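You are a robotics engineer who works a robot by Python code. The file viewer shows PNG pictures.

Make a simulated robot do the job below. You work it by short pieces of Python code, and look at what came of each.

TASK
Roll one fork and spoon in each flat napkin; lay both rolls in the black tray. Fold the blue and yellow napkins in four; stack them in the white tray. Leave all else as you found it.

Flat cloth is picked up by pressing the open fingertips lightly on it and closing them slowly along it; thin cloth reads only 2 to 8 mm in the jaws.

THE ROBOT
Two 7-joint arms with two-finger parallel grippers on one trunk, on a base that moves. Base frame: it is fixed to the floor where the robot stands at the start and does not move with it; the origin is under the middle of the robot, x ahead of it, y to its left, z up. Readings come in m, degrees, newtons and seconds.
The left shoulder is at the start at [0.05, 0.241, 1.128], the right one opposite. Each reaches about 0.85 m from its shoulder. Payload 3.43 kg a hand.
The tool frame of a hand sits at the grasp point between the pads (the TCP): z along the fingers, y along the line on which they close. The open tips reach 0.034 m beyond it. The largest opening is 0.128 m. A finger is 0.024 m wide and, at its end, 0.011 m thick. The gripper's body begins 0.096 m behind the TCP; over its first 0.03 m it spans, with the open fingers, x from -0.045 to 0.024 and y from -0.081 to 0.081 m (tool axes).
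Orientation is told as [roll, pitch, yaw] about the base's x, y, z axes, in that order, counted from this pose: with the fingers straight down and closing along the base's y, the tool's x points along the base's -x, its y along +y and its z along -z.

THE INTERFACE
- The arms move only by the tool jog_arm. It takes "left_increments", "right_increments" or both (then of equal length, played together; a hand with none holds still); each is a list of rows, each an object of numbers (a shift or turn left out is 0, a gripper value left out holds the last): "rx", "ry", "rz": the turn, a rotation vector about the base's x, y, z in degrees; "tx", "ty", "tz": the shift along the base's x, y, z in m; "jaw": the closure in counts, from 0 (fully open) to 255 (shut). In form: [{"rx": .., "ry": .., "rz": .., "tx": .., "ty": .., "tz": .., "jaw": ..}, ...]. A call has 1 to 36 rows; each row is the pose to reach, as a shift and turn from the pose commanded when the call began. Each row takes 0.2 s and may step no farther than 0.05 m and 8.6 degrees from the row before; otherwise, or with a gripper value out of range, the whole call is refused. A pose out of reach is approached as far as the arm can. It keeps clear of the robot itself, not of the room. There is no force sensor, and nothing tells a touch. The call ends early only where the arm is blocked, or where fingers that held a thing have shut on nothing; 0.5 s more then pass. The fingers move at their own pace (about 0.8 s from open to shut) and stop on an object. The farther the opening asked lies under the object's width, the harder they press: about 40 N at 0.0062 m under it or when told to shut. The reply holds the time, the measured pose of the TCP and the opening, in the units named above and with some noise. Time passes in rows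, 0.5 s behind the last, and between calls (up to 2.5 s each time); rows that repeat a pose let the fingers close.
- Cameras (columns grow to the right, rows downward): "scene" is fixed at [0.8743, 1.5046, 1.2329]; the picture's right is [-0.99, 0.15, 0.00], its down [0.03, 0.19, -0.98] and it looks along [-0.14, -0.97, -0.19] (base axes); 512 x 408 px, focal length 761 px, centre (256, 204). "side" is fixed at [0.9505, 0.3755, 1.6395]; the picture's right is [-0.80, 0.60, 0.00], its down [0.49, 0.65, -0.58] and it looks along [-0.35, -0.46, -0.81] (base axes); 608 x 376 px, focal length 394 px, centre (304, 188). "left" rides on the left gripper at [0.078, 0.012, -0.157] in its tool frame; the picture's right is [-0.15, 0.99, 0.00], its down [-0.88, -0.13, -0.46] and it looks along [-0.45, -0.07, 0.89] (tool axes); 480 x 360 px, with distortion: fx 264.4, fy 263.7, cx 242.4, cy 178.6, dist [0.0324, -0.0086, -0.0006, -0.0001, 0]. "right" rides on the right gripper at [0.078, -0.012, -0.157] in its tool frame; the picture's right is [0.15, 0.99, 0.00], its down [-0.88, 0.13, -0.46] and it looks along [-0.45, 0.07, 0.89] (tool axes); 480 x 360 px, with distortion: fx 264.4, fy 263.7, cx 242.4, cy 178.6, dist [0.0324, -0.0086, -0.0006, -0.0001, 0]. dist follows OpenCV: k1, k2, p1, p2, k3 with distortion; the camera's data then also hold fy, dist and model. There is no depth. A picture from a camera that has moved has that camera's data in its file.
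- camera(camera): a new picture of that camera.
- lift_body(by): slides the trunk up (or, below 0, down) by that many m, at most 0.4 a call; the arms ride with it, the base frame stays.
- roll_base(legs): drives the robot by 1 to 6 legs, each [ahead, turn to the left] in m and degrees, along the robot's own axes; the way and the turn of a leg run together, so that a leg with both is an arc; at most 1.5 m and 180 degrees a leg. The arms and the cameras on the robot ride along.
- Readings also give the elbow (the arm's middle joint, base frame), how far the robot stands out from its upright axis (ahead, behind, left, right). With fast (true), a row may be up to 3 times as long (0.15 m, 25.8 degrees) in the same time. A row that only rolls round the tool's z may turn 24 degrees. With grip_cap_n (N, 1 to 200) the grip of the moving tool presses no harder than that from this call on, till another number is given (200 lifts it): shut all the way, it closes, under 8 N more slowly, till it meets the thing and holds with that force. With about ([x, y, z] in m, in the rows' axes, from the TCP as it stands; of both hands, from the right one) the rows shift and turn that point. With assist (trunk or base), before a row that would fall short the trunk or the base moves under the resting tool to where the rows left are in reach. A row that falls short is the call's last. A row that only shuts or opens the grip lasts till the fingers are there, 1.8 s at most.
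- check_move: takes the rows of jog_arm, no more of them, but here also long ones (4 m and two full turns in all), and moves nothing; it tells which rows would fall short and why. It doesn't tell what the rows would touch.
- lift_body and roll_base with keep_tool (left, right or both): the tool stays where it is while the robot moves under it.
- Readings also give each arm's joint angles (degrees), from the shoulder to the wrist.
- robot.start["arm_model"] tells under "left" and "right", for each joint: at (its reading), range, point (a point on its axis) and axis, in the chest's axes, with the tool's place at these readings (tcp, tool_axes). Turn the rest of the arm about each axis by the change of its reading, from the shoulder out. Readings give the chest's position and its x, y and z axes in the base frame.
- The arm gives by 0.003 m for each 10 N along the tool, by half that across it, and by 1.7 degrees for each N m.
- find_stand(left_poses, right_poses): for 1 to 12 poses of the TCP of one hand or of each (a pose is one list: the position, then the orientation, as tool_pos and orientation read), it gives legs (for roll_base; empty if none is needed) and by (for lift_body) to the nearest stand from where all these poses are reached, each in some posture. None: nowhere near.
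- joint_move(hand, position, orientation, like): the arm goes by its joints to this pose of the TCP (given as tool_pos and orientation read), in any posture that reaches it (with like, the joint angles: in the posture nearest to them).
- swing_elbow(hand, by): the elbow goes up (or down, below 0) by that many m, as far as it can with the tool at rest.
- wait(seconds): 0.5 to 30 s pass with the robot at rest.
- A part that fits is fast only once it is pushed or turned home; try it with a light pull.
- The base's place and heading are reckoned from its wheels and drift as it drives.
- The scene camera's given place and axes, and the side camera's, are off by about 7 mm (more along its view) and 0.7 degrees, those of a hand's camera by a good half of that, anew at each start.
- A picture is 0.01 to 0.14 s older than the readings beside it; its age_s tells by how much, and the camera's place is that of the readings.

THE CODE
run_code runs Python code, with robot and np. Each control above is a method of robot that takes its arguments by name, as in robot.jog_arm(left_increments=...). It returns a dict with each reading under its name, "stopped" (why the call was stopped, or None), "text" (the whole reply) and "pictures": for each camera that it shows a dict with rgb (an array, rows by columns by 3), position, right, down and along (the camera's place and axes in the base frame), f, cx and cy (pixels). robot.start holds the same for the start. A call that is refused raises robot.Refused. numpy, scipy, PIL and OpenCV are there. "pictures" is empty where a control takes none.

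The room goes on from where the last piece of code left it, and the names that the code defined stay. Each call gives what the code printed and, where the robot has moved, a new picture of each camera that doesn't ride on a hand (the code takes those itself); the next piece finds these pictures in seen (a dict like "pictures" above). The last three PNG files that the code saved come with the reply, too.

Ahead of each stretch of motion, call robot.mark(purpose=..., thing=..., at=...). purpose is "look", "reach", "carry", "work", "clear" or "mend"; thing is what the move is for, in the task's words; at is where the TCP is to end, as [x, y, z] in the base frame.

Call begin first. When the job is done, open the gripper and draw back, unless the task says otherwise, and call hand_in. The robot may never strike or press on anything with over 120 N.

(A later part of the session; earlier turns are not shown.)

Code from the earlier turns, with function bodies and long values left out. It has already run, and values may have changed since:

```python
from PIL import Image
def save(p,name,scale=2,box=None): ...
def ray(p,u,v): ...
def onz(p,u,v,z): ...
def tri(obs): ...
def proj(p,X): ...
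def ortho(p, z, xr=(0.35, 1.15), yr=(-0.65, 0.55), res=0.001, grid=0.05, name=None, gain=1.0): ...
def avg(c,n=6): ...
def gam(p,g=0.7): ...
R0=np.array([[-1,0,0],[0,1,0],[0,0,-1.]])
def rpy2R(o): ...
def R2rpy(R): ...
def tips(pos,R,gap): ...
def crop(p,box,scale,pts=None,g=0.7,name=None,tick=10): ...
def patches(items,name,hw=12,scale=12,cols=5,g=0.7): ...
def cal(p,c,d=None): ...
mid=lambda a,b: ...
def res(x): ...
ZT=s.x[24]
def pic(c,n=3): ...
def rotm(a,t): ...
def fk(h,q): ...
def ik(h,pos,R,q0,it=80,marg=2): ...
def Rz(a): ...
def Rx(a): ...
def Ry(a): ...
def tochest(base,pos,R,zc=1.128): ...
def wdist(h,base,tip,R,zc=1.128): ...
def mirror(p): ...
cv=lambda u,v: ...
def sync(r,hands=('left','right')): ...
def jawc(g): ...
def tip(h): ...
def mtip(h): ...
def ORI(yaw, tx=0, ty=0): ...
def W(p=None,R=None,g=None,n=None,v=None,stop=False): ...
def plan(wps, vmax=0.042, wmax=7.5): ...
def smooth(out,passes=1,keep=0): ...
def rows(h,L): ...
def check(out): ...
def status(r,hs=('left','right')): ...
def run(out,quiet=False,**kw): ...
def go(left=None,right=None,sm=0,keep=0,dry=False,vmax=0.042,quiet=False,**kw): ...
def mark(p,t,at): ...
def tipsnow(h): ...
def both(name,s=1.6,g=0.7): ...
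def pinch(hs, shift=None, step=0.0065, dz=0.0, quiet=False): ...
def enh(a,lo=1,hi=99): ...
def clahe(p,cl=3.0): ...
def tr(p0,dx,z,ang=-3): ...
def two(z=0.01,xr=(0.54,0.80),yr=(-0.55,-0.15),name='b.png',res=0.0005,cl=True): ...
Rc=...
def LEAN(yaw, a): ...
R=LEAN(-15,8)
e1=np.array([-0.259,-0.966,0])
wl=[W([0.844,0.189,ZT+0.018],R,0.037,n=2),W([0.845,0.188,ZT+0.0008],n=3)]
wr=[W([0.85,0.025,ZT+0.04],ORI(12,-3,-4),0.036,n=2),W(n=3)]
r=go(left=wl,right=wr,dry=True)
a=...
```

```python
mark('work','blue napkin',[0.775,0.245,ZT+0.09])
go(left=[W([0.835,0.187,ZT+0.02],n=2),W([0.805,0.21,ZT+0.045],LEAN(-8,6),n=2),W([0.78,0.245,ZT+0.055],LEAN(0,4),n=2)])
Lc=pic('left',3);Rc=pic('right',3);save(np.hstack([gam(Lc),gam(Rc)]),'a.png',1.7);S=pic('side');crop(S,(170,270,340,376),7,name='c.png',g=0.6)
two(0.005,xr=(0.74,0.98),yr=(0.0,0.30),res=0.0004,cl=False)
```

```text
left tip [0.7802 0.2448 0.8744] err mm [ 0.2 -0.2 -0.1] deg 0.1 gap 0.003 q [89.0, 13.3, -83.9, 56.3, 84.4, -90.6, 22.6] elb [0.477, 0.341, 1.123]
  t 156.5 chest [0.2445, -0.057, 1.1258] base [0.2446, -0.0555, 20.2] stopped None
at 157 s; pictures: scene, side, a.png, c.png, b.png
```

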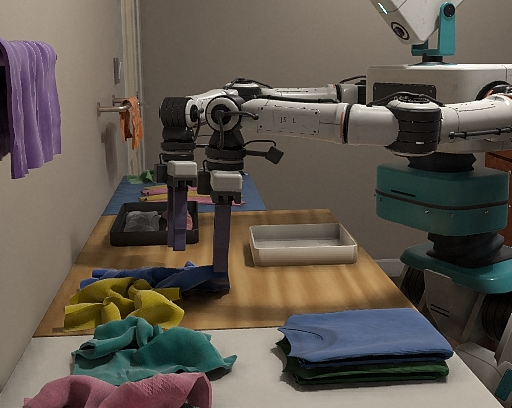

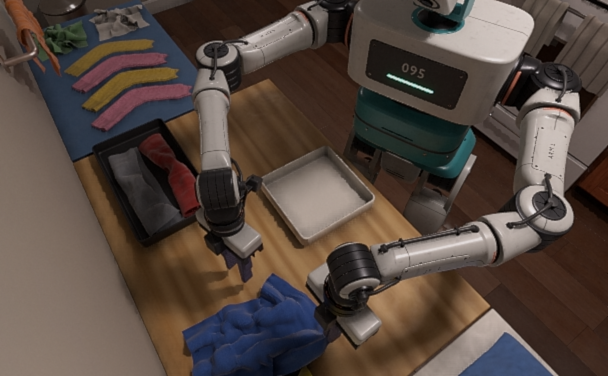

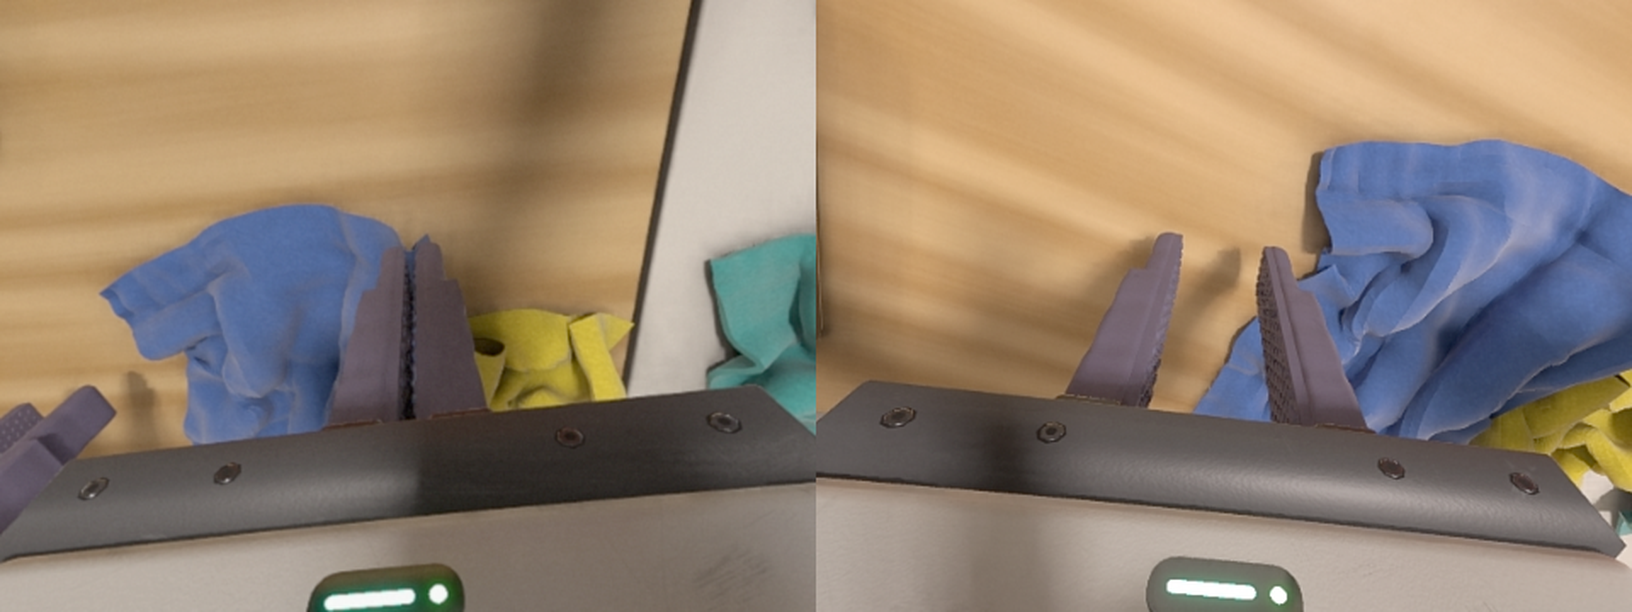

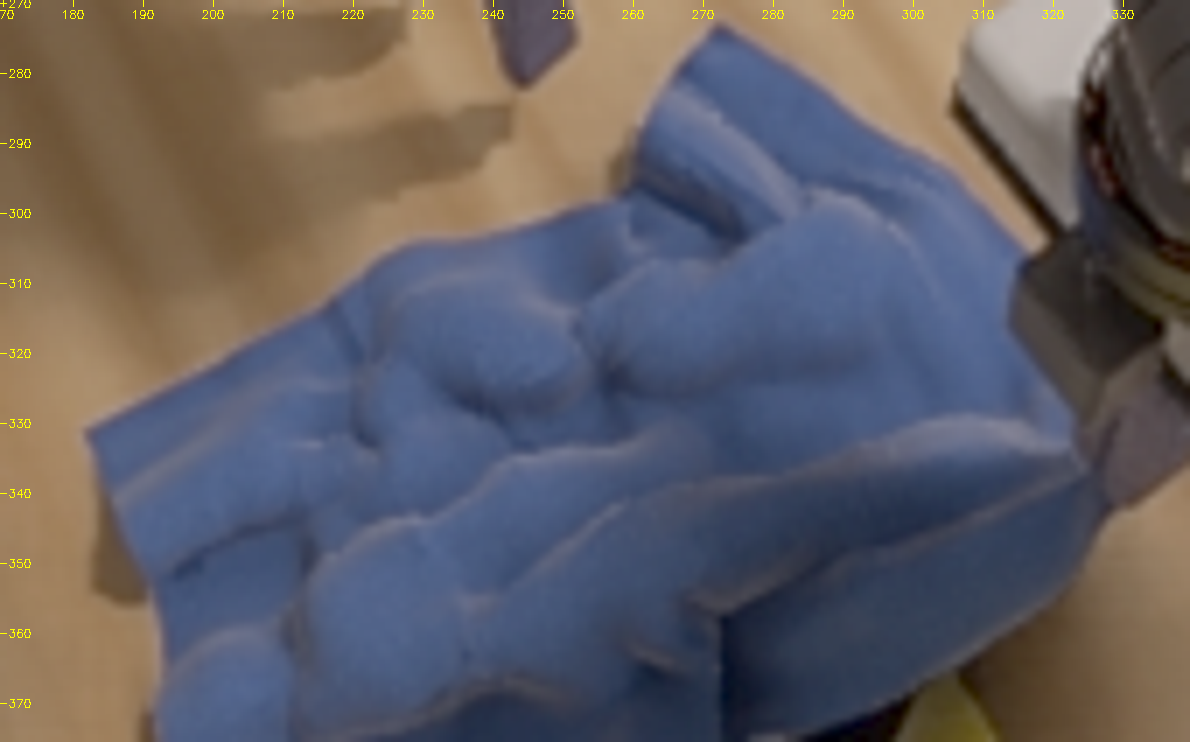

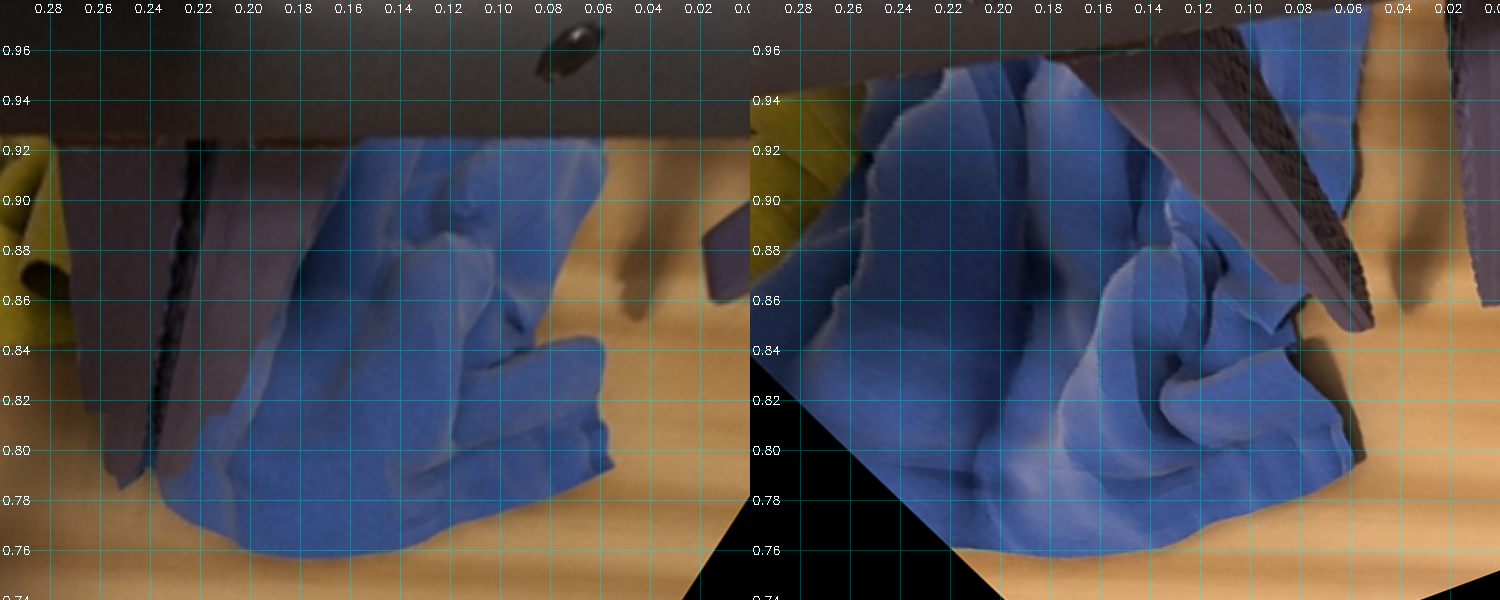

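```python
mark('mend','blue napkin',[0.792,0.09,ZT+0.034])
R=ORI(19);e1=np.array([-0.326,0.946,0])
wr=[W([0.80,0.07,ZT+0.045],R,0.037,n=2),W([0.793,0.083,ZT+0.02],n=1),W([0.794,0.083,ZT-0.0003],n=3)]
r=go(right=wr,dry=True)
if 'every row' in r['text']:
    go(right=wr)
    Rc=pic('right');a=crop(Rc,(170,90,330,220),5)
    pinch(['right'],{'right':e1*0.006})
    Rc=pic('right');Image.fromarray(np.hstack([a,crop(Rc,(170,90,330,220),5)])).save('a.png')
```

```text
check (6 rows): every row is in reach
  right tip [0.7938 0.0829 0.821 ] err mm [-0.2 -0.3  1.9] deg 0.3 gap 0.036 q [88.5, 10.5, -94.5, 61.0, -88.9, 84.9, -128.4] elb [0.677, -0.194, 1.116]
  t 158.1 chest [0.244, -0.0568, 1.1259] base [0.2446, -0.0555, 20.2] stopped None
  right tip [0.7924 0.088  0.8209] err mm [ 0.4 -0.8  1.8] deg 0.2 gap 0.0024 q [88.4, 9.5, -94.4, 59.9, -88.8, 85.0, -128.4] elb [0.675, -0.188, 1.116]
  t 160.1 chest [0.244, -0.0568, 1.1258] base [0.2446, -0.0555, 20.2] stopped None
at 160 s; pictures: scene, side, a.png
```

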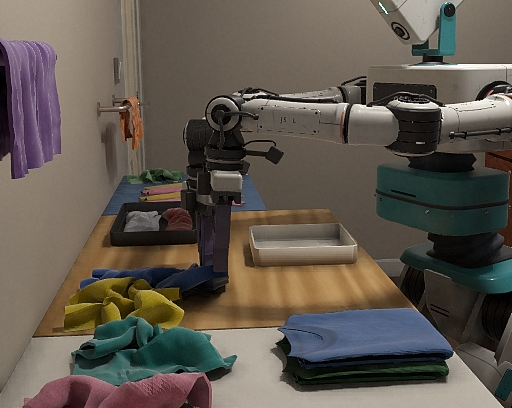

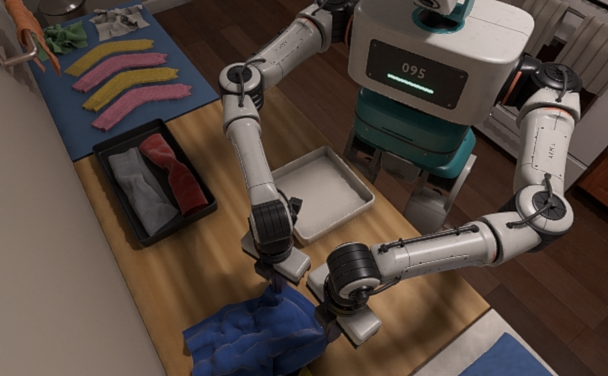

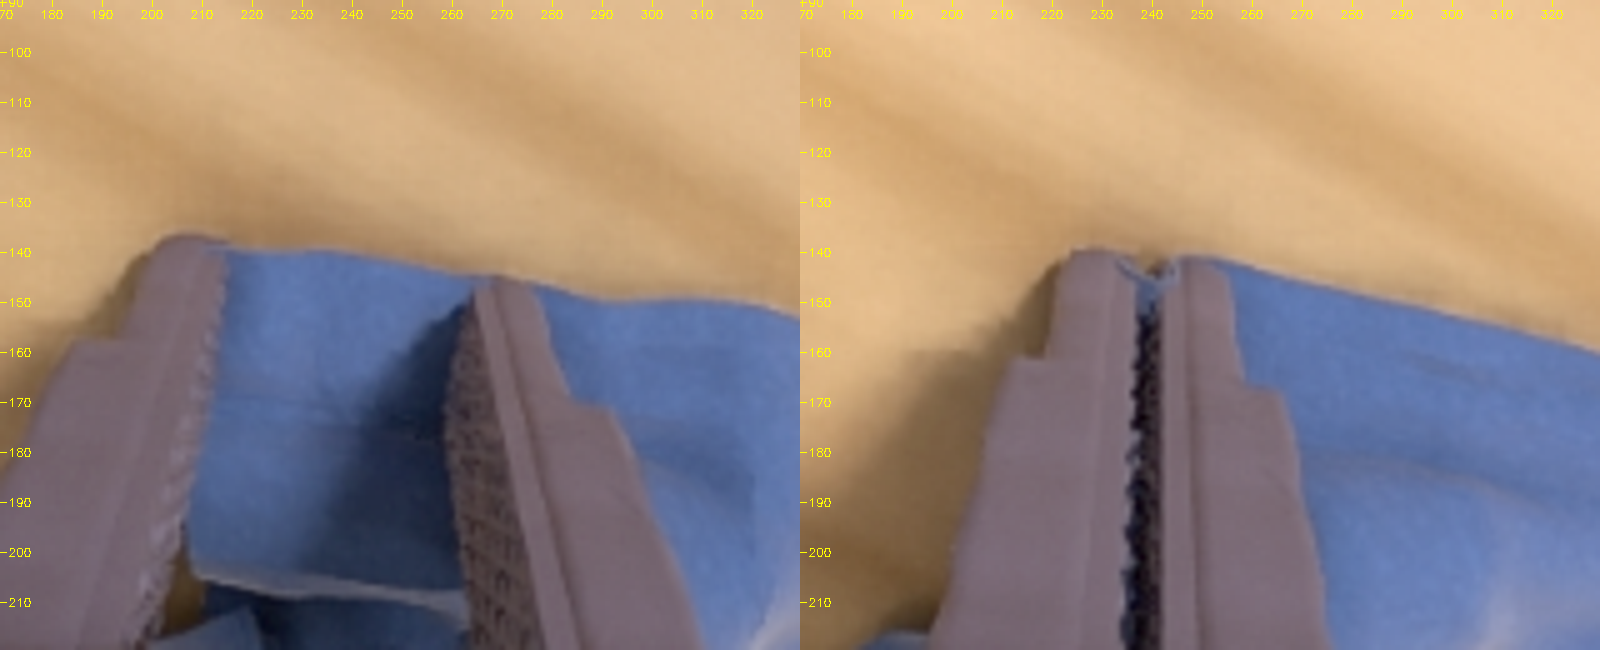

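```python
mark('work','blue napkin',[0.60,0.30,ZT+0.33])
def pair(c,sep,ang=-2.7):
    d=np.array([-np.sin(np.radians(ang)),np.cos(np.radians(ang)),0])*sep/2;c=np.array([c[0],c[1],ZT+c[2]]);return c+d,c-d
def twow(seq,ang=-2.7,v=None):
    wl=[];wr=[]
    for c,sep,lean in seq:
        a,b=pair(c,sep,ang);wl.append(W(a,LEAN(ang,lean),v=v));wr.append(W(b,LEAN(ang,lean),v=v))
    return wl,wr
wl,wr=twow([((0.73,0.175,0.14),0.166,10),((0.66,0.20,0.23),0.166,20),((0.60,0.215,0.30),0.166,28)],v=0.035)
wl=[W([0.775,0.247,ZT+0.07],LEAN(0,4),n=3)]+wl;wr=[W([0.783,0.088,ZT+0.045],LEAN(8,2),n=3)]+wr
r=go(left=wl,right=wr,sm=1,dry=True)
if 'every row' in r['text']:
    go(left=wl,right=wr,sm=1)
    Lc=pic('left');Rc=pic('right');save(np.hstack([gam(Lc),gam(Rc)]),'a.png',1.7);S=pic('side');C=pic('scene');crop(S,(250,100,560,376),3.5,name='b.png',g=0.6);crop(C,(220,90,400,335),4,name='c.png')
```

```text
check (14 rows): every row is in reach
  left tip [0.6037 0.2982 1.1194] err mm [-0.3  0.1 -0.1] deg 0.3 gap 0.003 q [107.2, 54.6, -63.7, 112.3, 98.0, -100.7, 37.8] elb [0.296, 0.477, 1.192]
  right tip [0.5962 0.1318 1.1198] err mm [ 0.2 -0.3  0.3] deg 0.1 gap 0.0024 q [135.6, -4.8, -90.1, 85.5, -70.4, 100.3, -69.2] elb [0.561, -0.148, 1.346]
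  t 163.4 chest [0.2448, -0.0568, 1.1264] base [0.2446, -0.0555, 20.2] stopped None
at 166 s; pictures: scene, side, a.png, b.png, c.png
```

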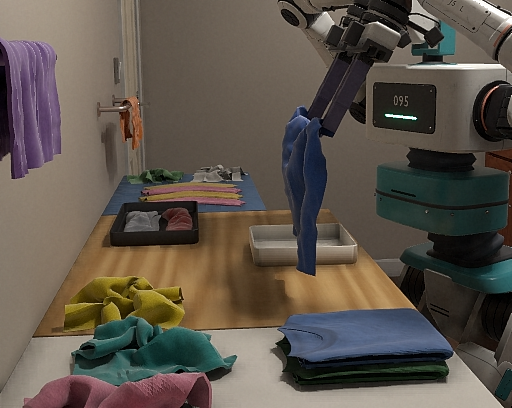

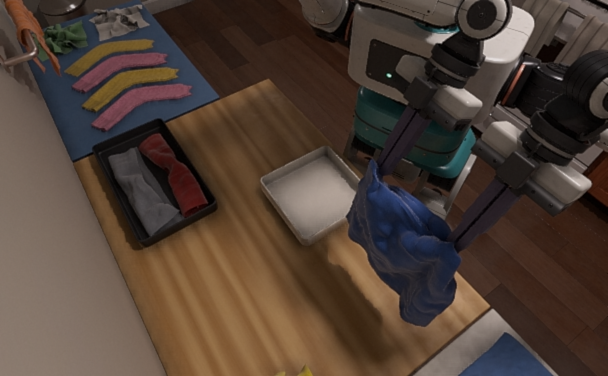

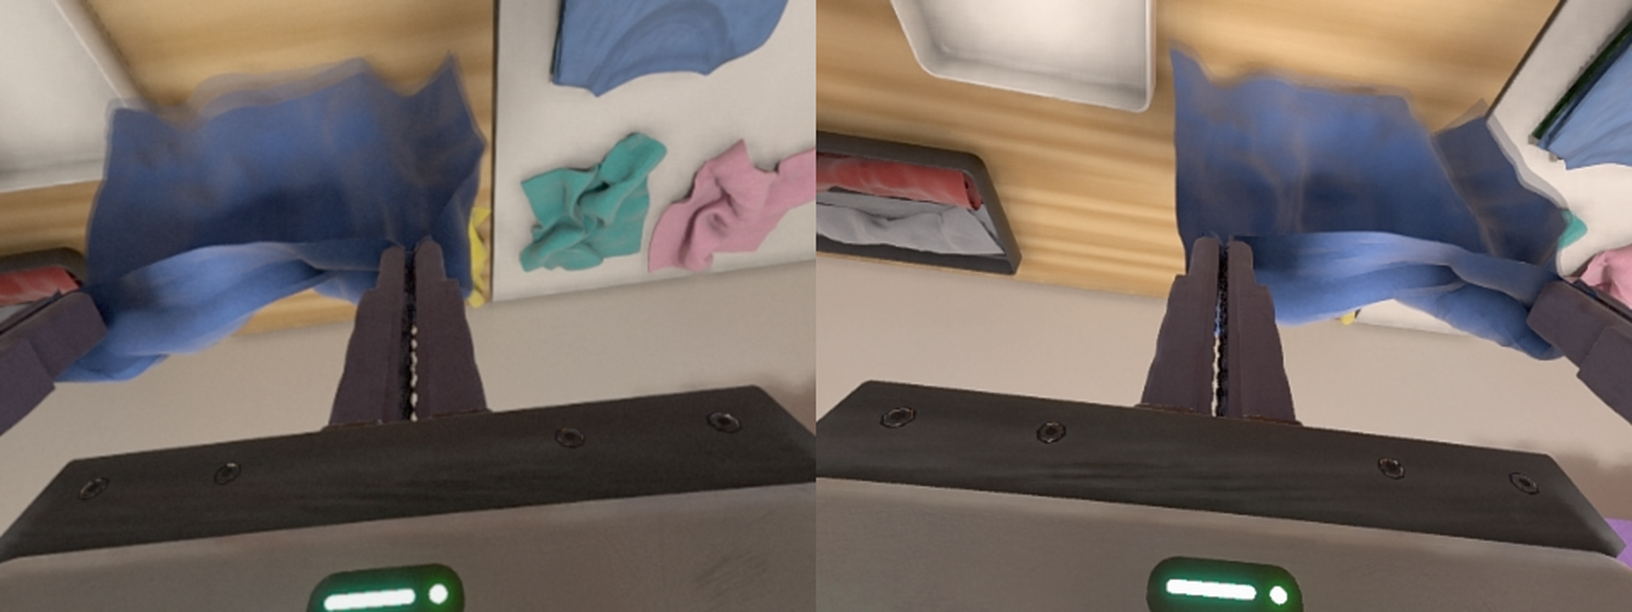

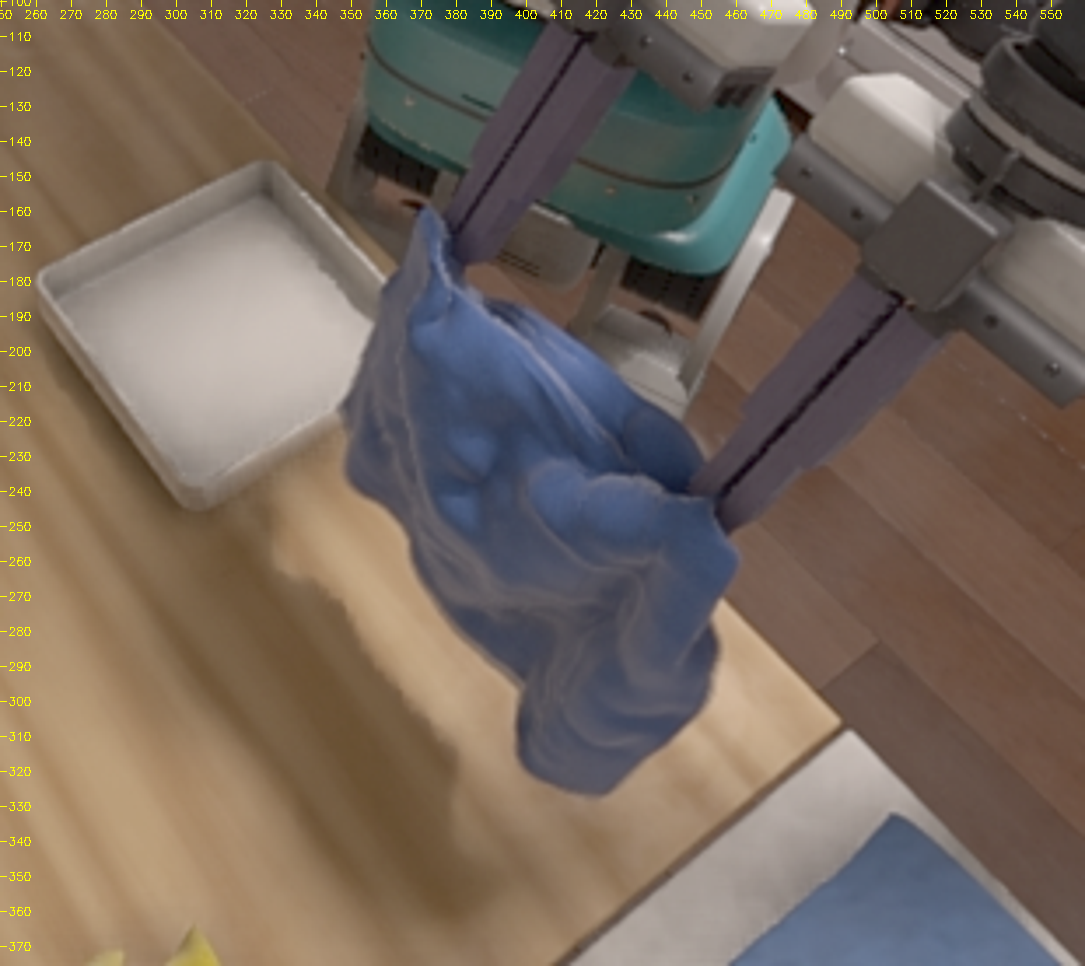

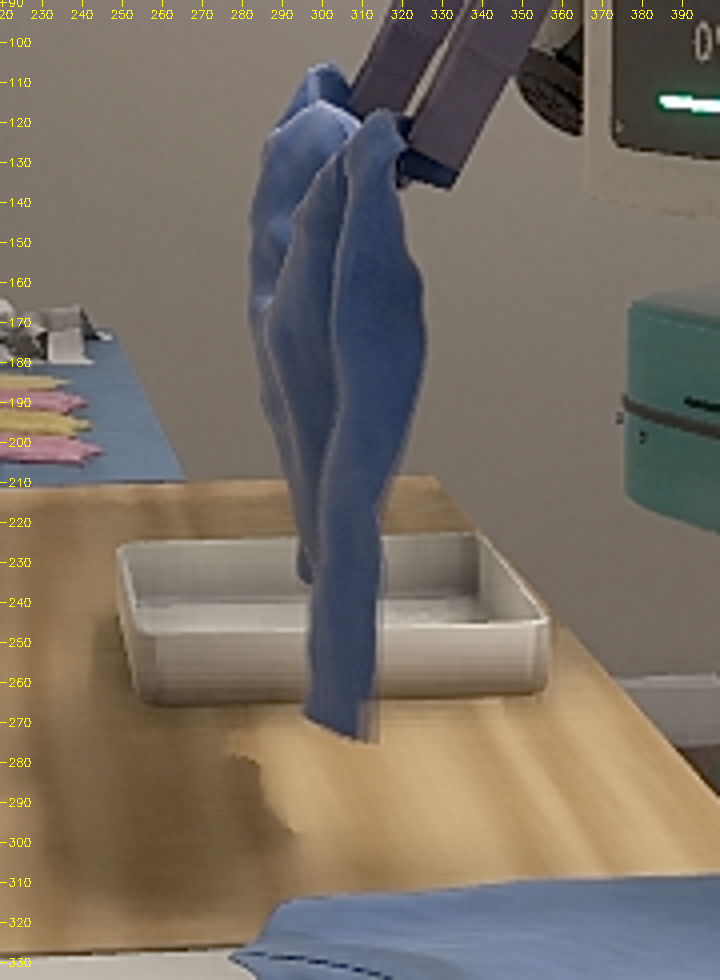

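```python
Lc=pic('left',1);Rc=pic('right',1)
crop(Lc,(0,0,320,240),4.5,name='a.png',g=0.55,tick=20);crop(Rc,(170,0,480,240),4.5,name='b.png',g=0.55,tick=20);
```

```text
at 167 s; pictures: a.png, b.png
```

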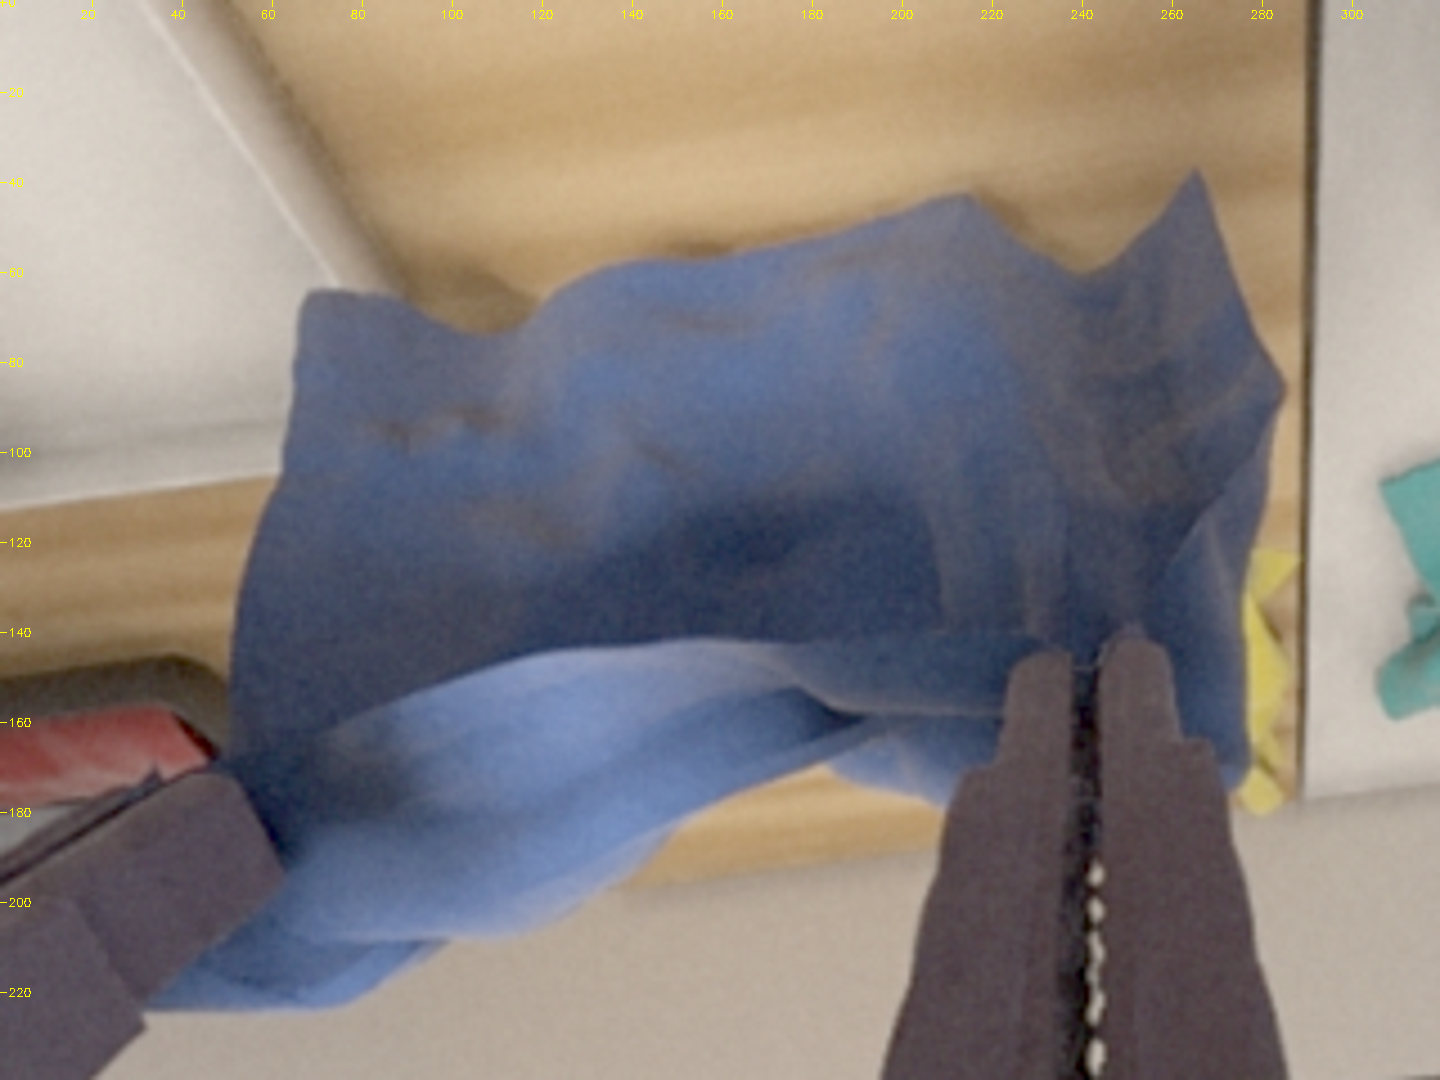

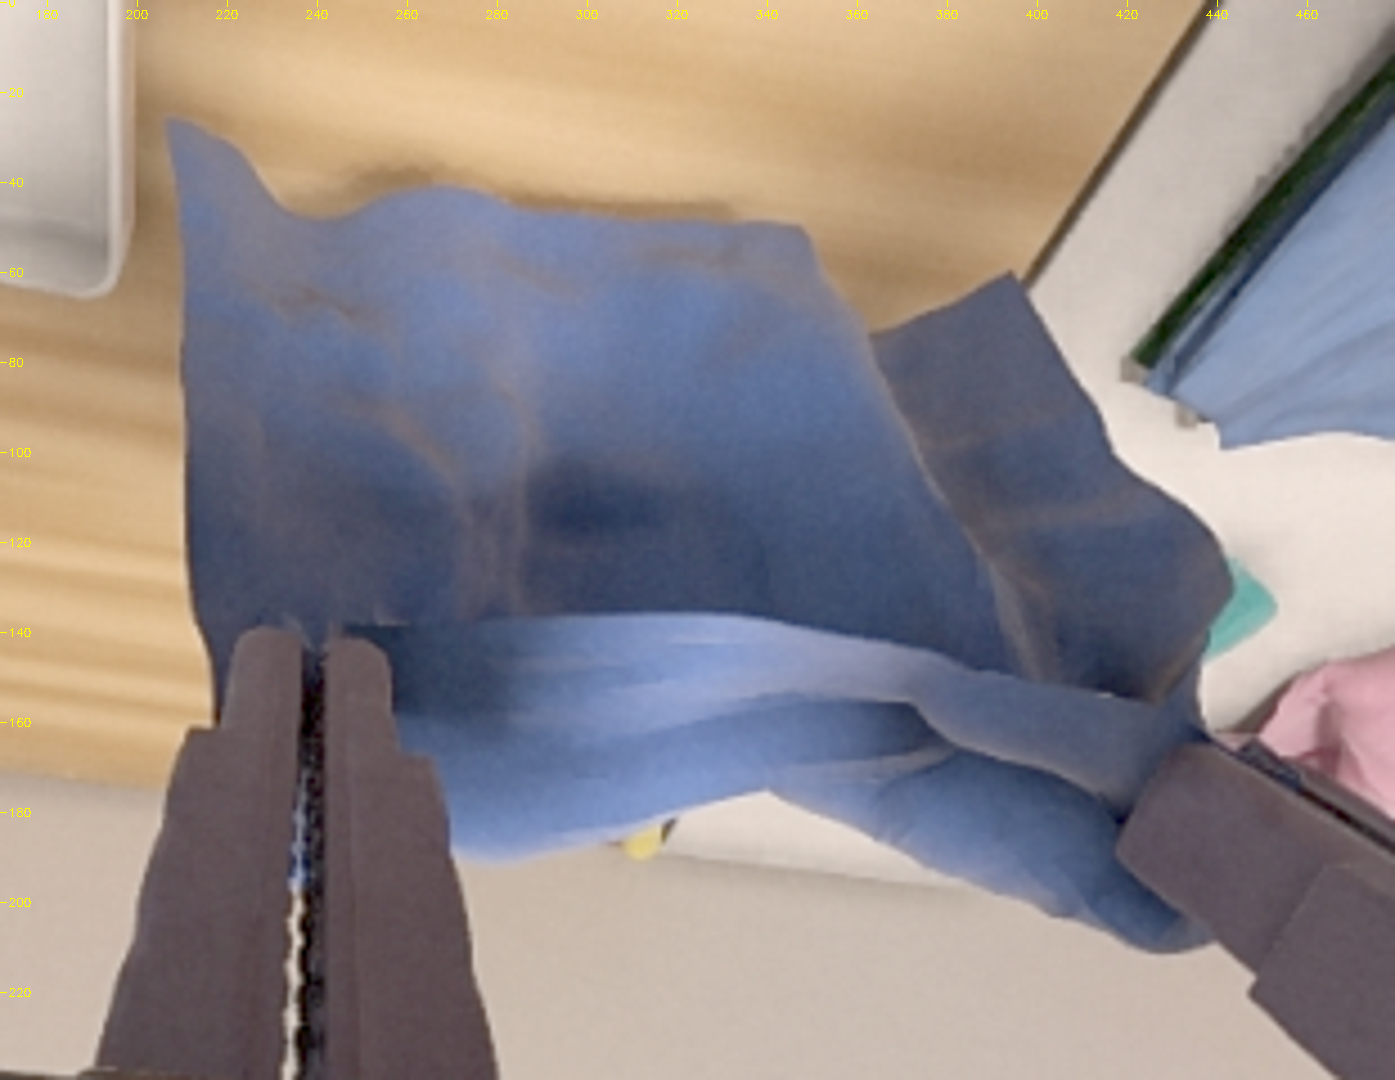

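```python
print('bottom left',tri([(Lc,265,37),(Rc,394,60)]));print('bottom right',tri([(Lc,68,64),(Rc,207,25.5)]));print('kink',tri([(Lc,214,42.5),(Rc,348,50)]))
def curve_match(pa,pb,A,B):
    B=np.array(B,float);Bd=np.vstack([np.linspace(B[i],B[i+1],20,endpoint=False) for i in range(len(B)-1)]+[B[-1:]]);out=[]
    for a in A:
        best=min((tri([(pa,*a),(pb,*b)]) for b in Bd),key=lambda t:t[1][0]);out.append(best)
    return out
# the top edge, intersected with the plane of the finger tips as a rough guide
for p,pts in ((Lc,[(232,141),(205,140),(180,142),(155,141.5),(125,144),(100,151),(75,160),(52,169)]),(Rc,[(245,138),(270,137),(300,136),(335,136),(360,141),(385,148),(410,153),(435,158)])):
    X=np.array([onz(p,u,v,1.108) for u,v in pts]);print(X[:,:2].T,np.linalg.norm(np.diff(X,axis=0),axis=1).sum())
print(tri([(Lc,175,151),(Rc,372,156)]))
```

```text
bottom left (array([0.637 , 0.3403, 0.8806]), [0.001, 0.001])
bottom right (array([0.6053, 0.0771, 0.9074]), [0.0001, 0.0001])
kink (array([0.6282, 0.2698, 0.8834]), [0.0007, 0.0007])
[[0.5947 0.5884 0.5858 0.5807 0.5779 0.5804 0.5853 0.5908]
 [0.2918 0.2717 0.2525 0.2346 0.2119 0.1899 0.1654 0.141 ]] 0.1540588424821132
[[0.5885 0.5844 0.58   0.5762 0.5786 0.5833 0.5859 0.5887]
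 [0.1357 0.1548 0.1771 0.2026 0.2226 0.2443 0.2654 0.287 ]] 0.15341648230976956
(array([0.599 , 0.2428, 1.1035]), [0.0002, 0.0002])
at 167 s; pictures: none, as the robot has not moved
```

```python
S=pic('side',2);crop(S,(360,150,480,270),9,name='a.png',g=0.5,tick=5)
Sedge=[(383,179),(388,184),(397,187),(406,192),(418,200),(430,208),(440,215),(447,224),(451,233)]
for pp,A in ((Lc,[(232,141),(205,140),(180,142),(155,141.5),(125,144),(100,151),(75,160),(52,169)]),(Rc,[(245,138),(270,137),(300,136),(335,136),(360,141),(385,148),(410,153),(435,158)])):
    o=curve_match(pp,S,A,Sedge);X=np.array([a[0] for a in o]);print(X.T,[a[1][0] for a in o],np.linalg.norm(np.diff(X,axis=0),axis=1).sum())
```

```text
[[0.5918 0.5862 0.5816 0.5796 0.5807 0.5842 0.5912 0.5951]
 [0.286  0.2722 0.2543 0.2352 0.2096 0.1864 0.1592 0.1375]
 [1.1121 1.1103 1.1125 1.1092 1.1049 1.104  1.1019 1.1034]] [0.0064, 0.0002, 0.0002, 0.0001, 0.0001, 0.0, 0.0001, 0.0015] 0.15278858678021123
[[0.5949 0.5919 0.5849 0.5805 0.5797 0.5801 0.5826 0.5874]
 [0.1369 0.156  0.1788 0.2047 0.2235 0.242  0.2624 0.2814]
 [1.1013 1.1007 1.1029 1.1035 1.1068 1.1111 1.1113 1.1102]] [0.0011, 0.0, 0.0001, 0.0001, 0.0001, 0.0001, 0.0, 0.0031] 0.14783277557044952
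at 167 s; pictures: a.png
```

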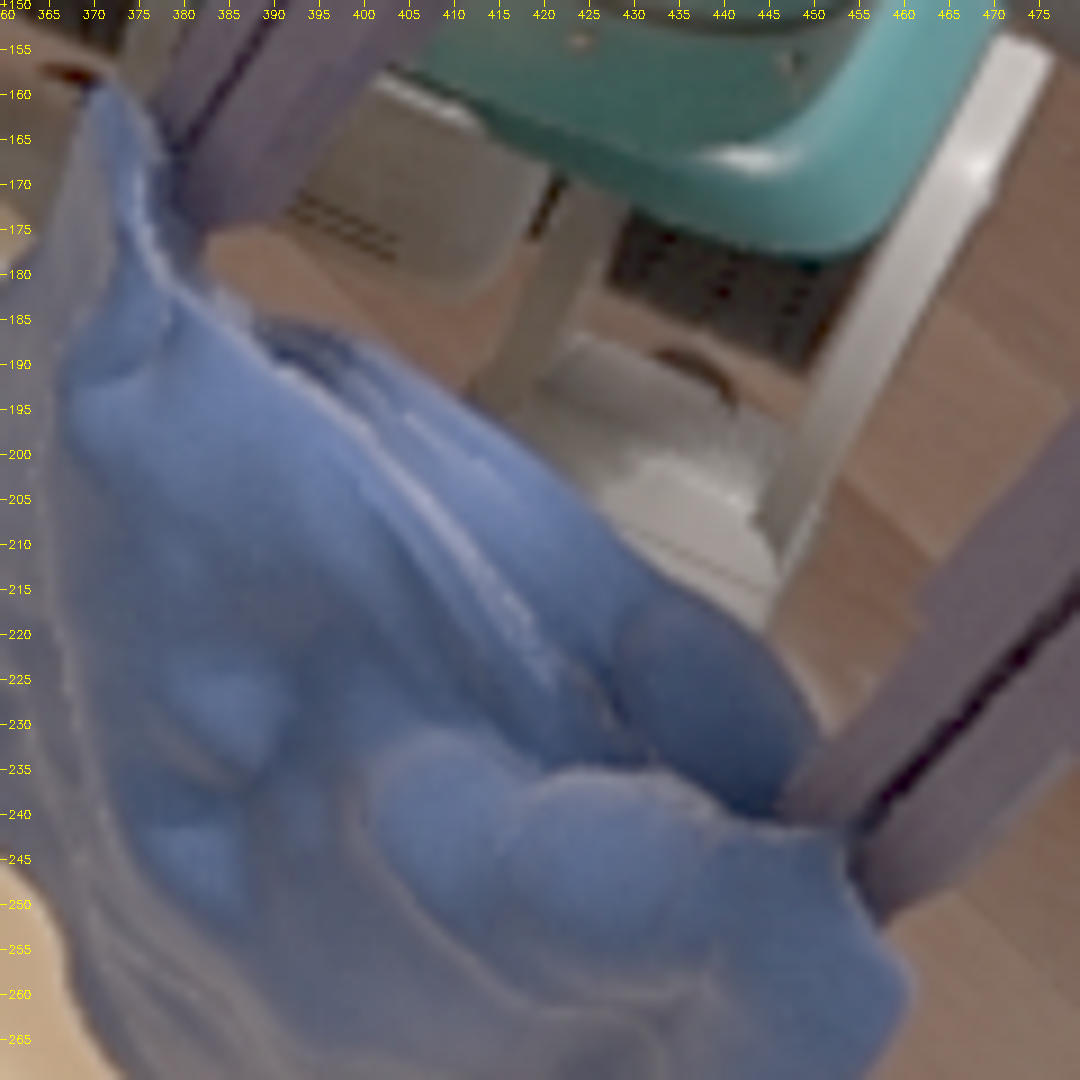

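```python
mark('work','blue napkin',[0.75,0.31,ZT+0.16])
seq=[((0.585,0.226,0.265),0.171,22),((0.60,0.228,0.232),0.172,19),((0.635,0.227,0.207),0.172,16),((0.675,0.225,0.182),0.172,13),((0.715,0.223,0.157),0.172,10),((0.755,0.221,0.13),0.172,8)]
wl,wr=twow(seq,v=0.025)
r=go(left=wl,right=wr,sm=1,dry=True)
if 'every row' in r['text']:
    go(left=wl,right=wr,sm=1)
    Lc=pic('left',2);Rc=pic('right',2);save(np.hstack([gam(Lc),gam(Rc)]),'a.png',1.7);C=pic('scene');crop(C,(180,170,360,335),5,name='c.png');two(0.004,xr=(0.54,0.86),yr=(0.02,0.42),cl=False)
```

```text
check (12 rows): every row is in reach
  left tip [0.7585 0.3071 0.9488] err mm [-0.5  0.1 -0.6] deg 0.4 gap 0.003 q [93.8, 24.6, -78.9, 65.3, 85.1, -95.5, 17.2] elb [0.441, 0.391, 1.15]
  right tip [0.7505 0.1347 0.9492] err mm [-0.4 -0.5 -0.2] deg 0.4 gap 0.0024 q [107.8, 2.8, -100.9, 66.3, -77.6, 87.4, -95.1] elb [0.652, -0.159, 1.218]
  t 169.9 chest [0.2442, -0.0566, 1.1267] base [0.2446, -0.0555, 20.2] stopped None
at 170 s; pictures: scene, side, a.png, c.png, b.png
```

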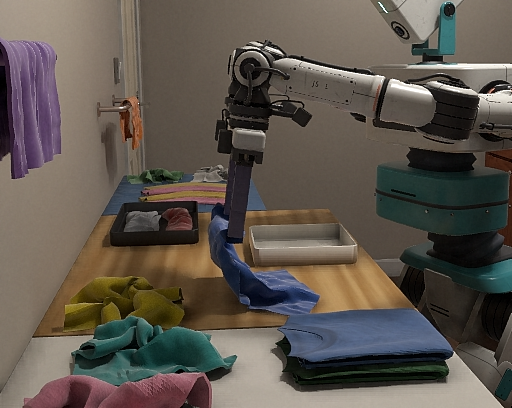

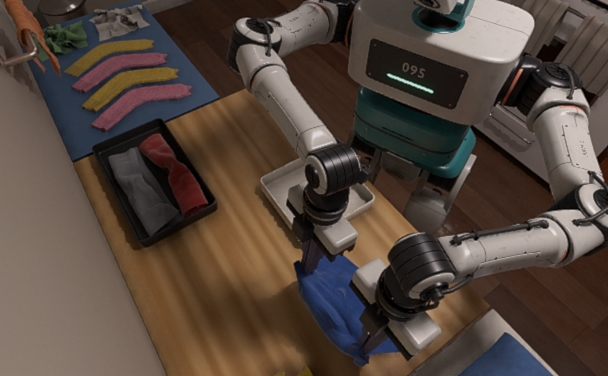

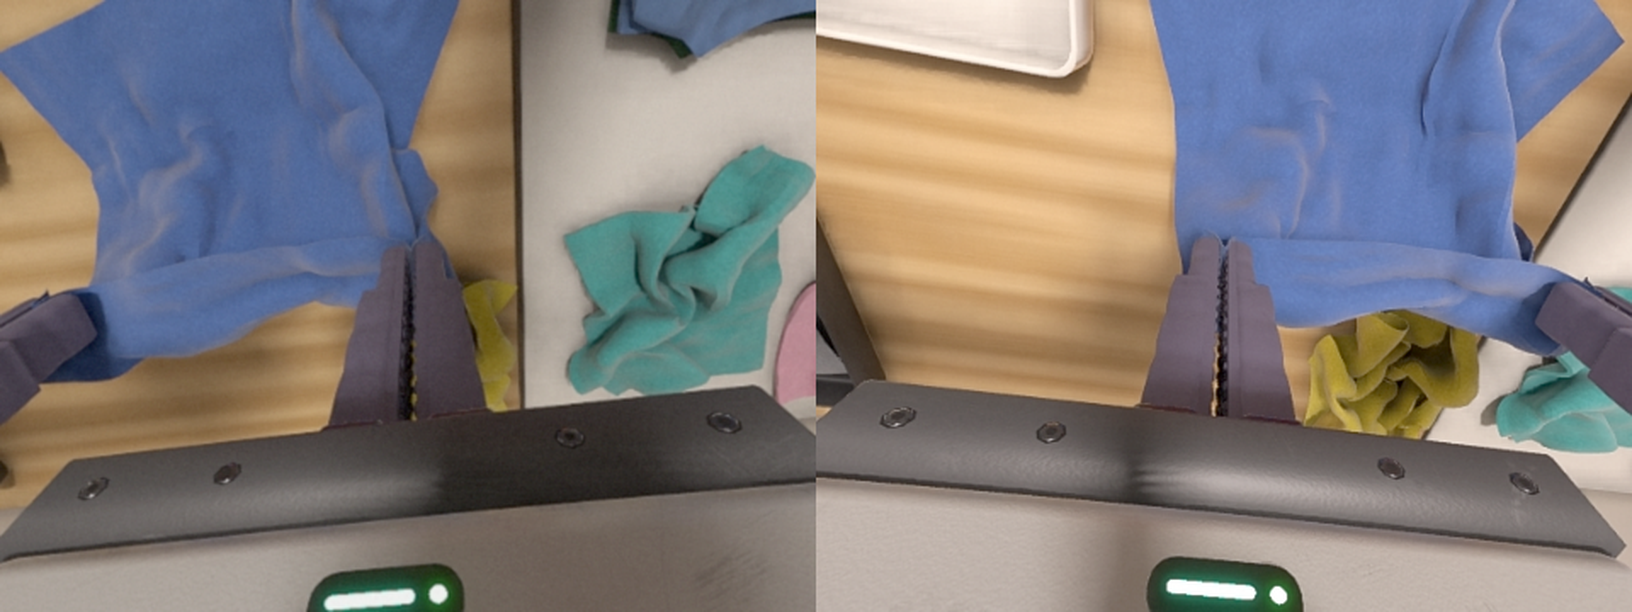

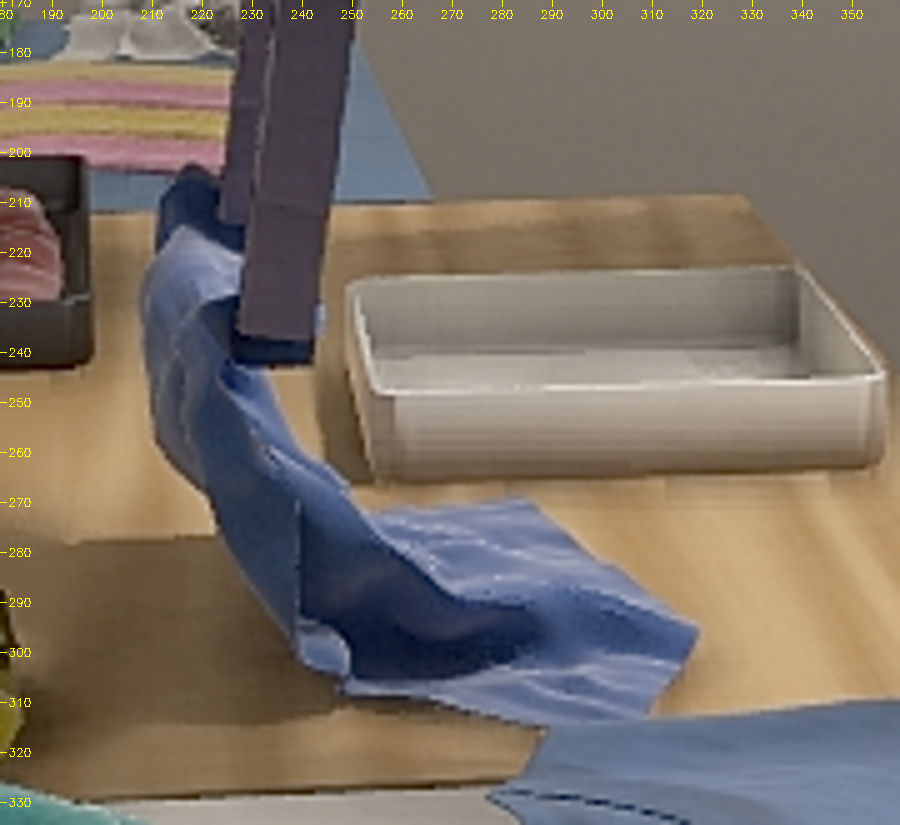

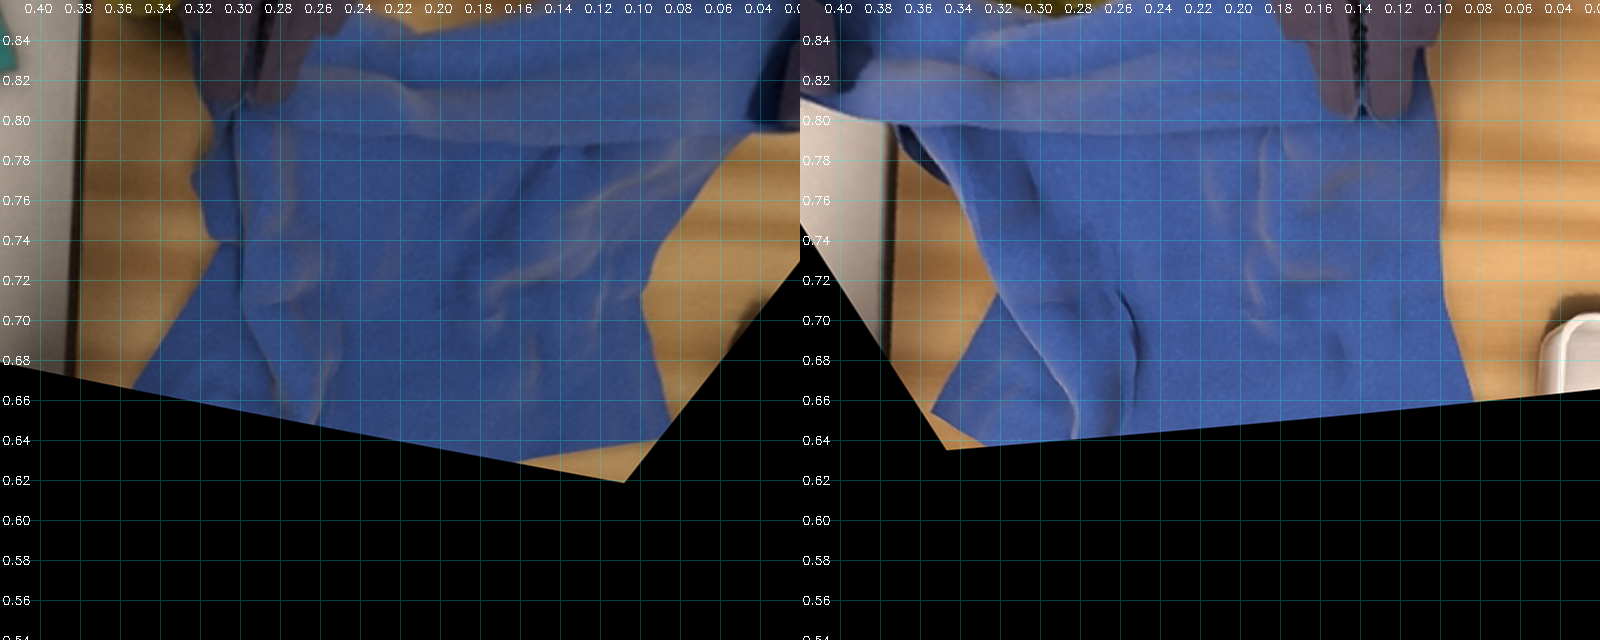

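```python
mark('work','blue napkin',[0.512,0.313,ZT+0.04])
seq=[((0.77,0.213,0.19),0.172,14),((0.78,0.211,0.245),0.172,20),((0.782,0.211,0.272),0.172,22),((0.775,0.211,0.268),0.172,22),((0.755,0.212,0.24),0.172,19),((0.715,0.214,0.205),0.172,15),((0.67,0.216,0.165),0.172,12),((0.625,0.218,0.125),0.172,9),((0.585,0.22,0.085),0.172,6),((0.548,0.221,0.048),0.172,3),((0.52,0.222,0.018),0.172,0)]
wl,wr=twow(seq,v=0.028)
r=go(left=wl,right=wr,sm=1,dry=True)
if 'every row' in r['text']:
    go(left=wl,right=wr,sm=1)
    Lc=pic('left',2);Rc=pic('right',2);save(np.hstack([gam(Lc),gam(Rc)]),'a.png',1.7);C=pic('scene');crop(C,(190,230,420,335),6,name='c.png');S=pic('side');ortho(S,ZT+0.005,xr=(0.44,0.86),yr=(0.02,0.42),res=0.0005,grid=0.02,gain=1.8,name='b.png');
```

```text
check (24 rows): every row is in reach
  left tip [0.5238 0.3078 0.8378] err mm [-0.2 -0.   0.4] deg 0.2 gap 0.003 q [81.5, 59.3, -83.9, 120.0, 85.9, -91.0, 37.5] elb [0.282, 0.487, 1.104]
  right tip [0.5158 0.1361 0.8382] err mm [-0.1 -0.2  0.8] deg 0.3 gap 0.0024 q [103.0, -3.8, -104.5, 99.4, -79.3, 72.8, -57.1] elb [0.643, -0.124, 1.192]
  t 175.3 chest [0.2442, -0.0568, 1.1275] base [0.2446, -0.0555, 20.2] stopped None
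at 175 s; pictures: scene, side, a.png, c.png, b.png
```

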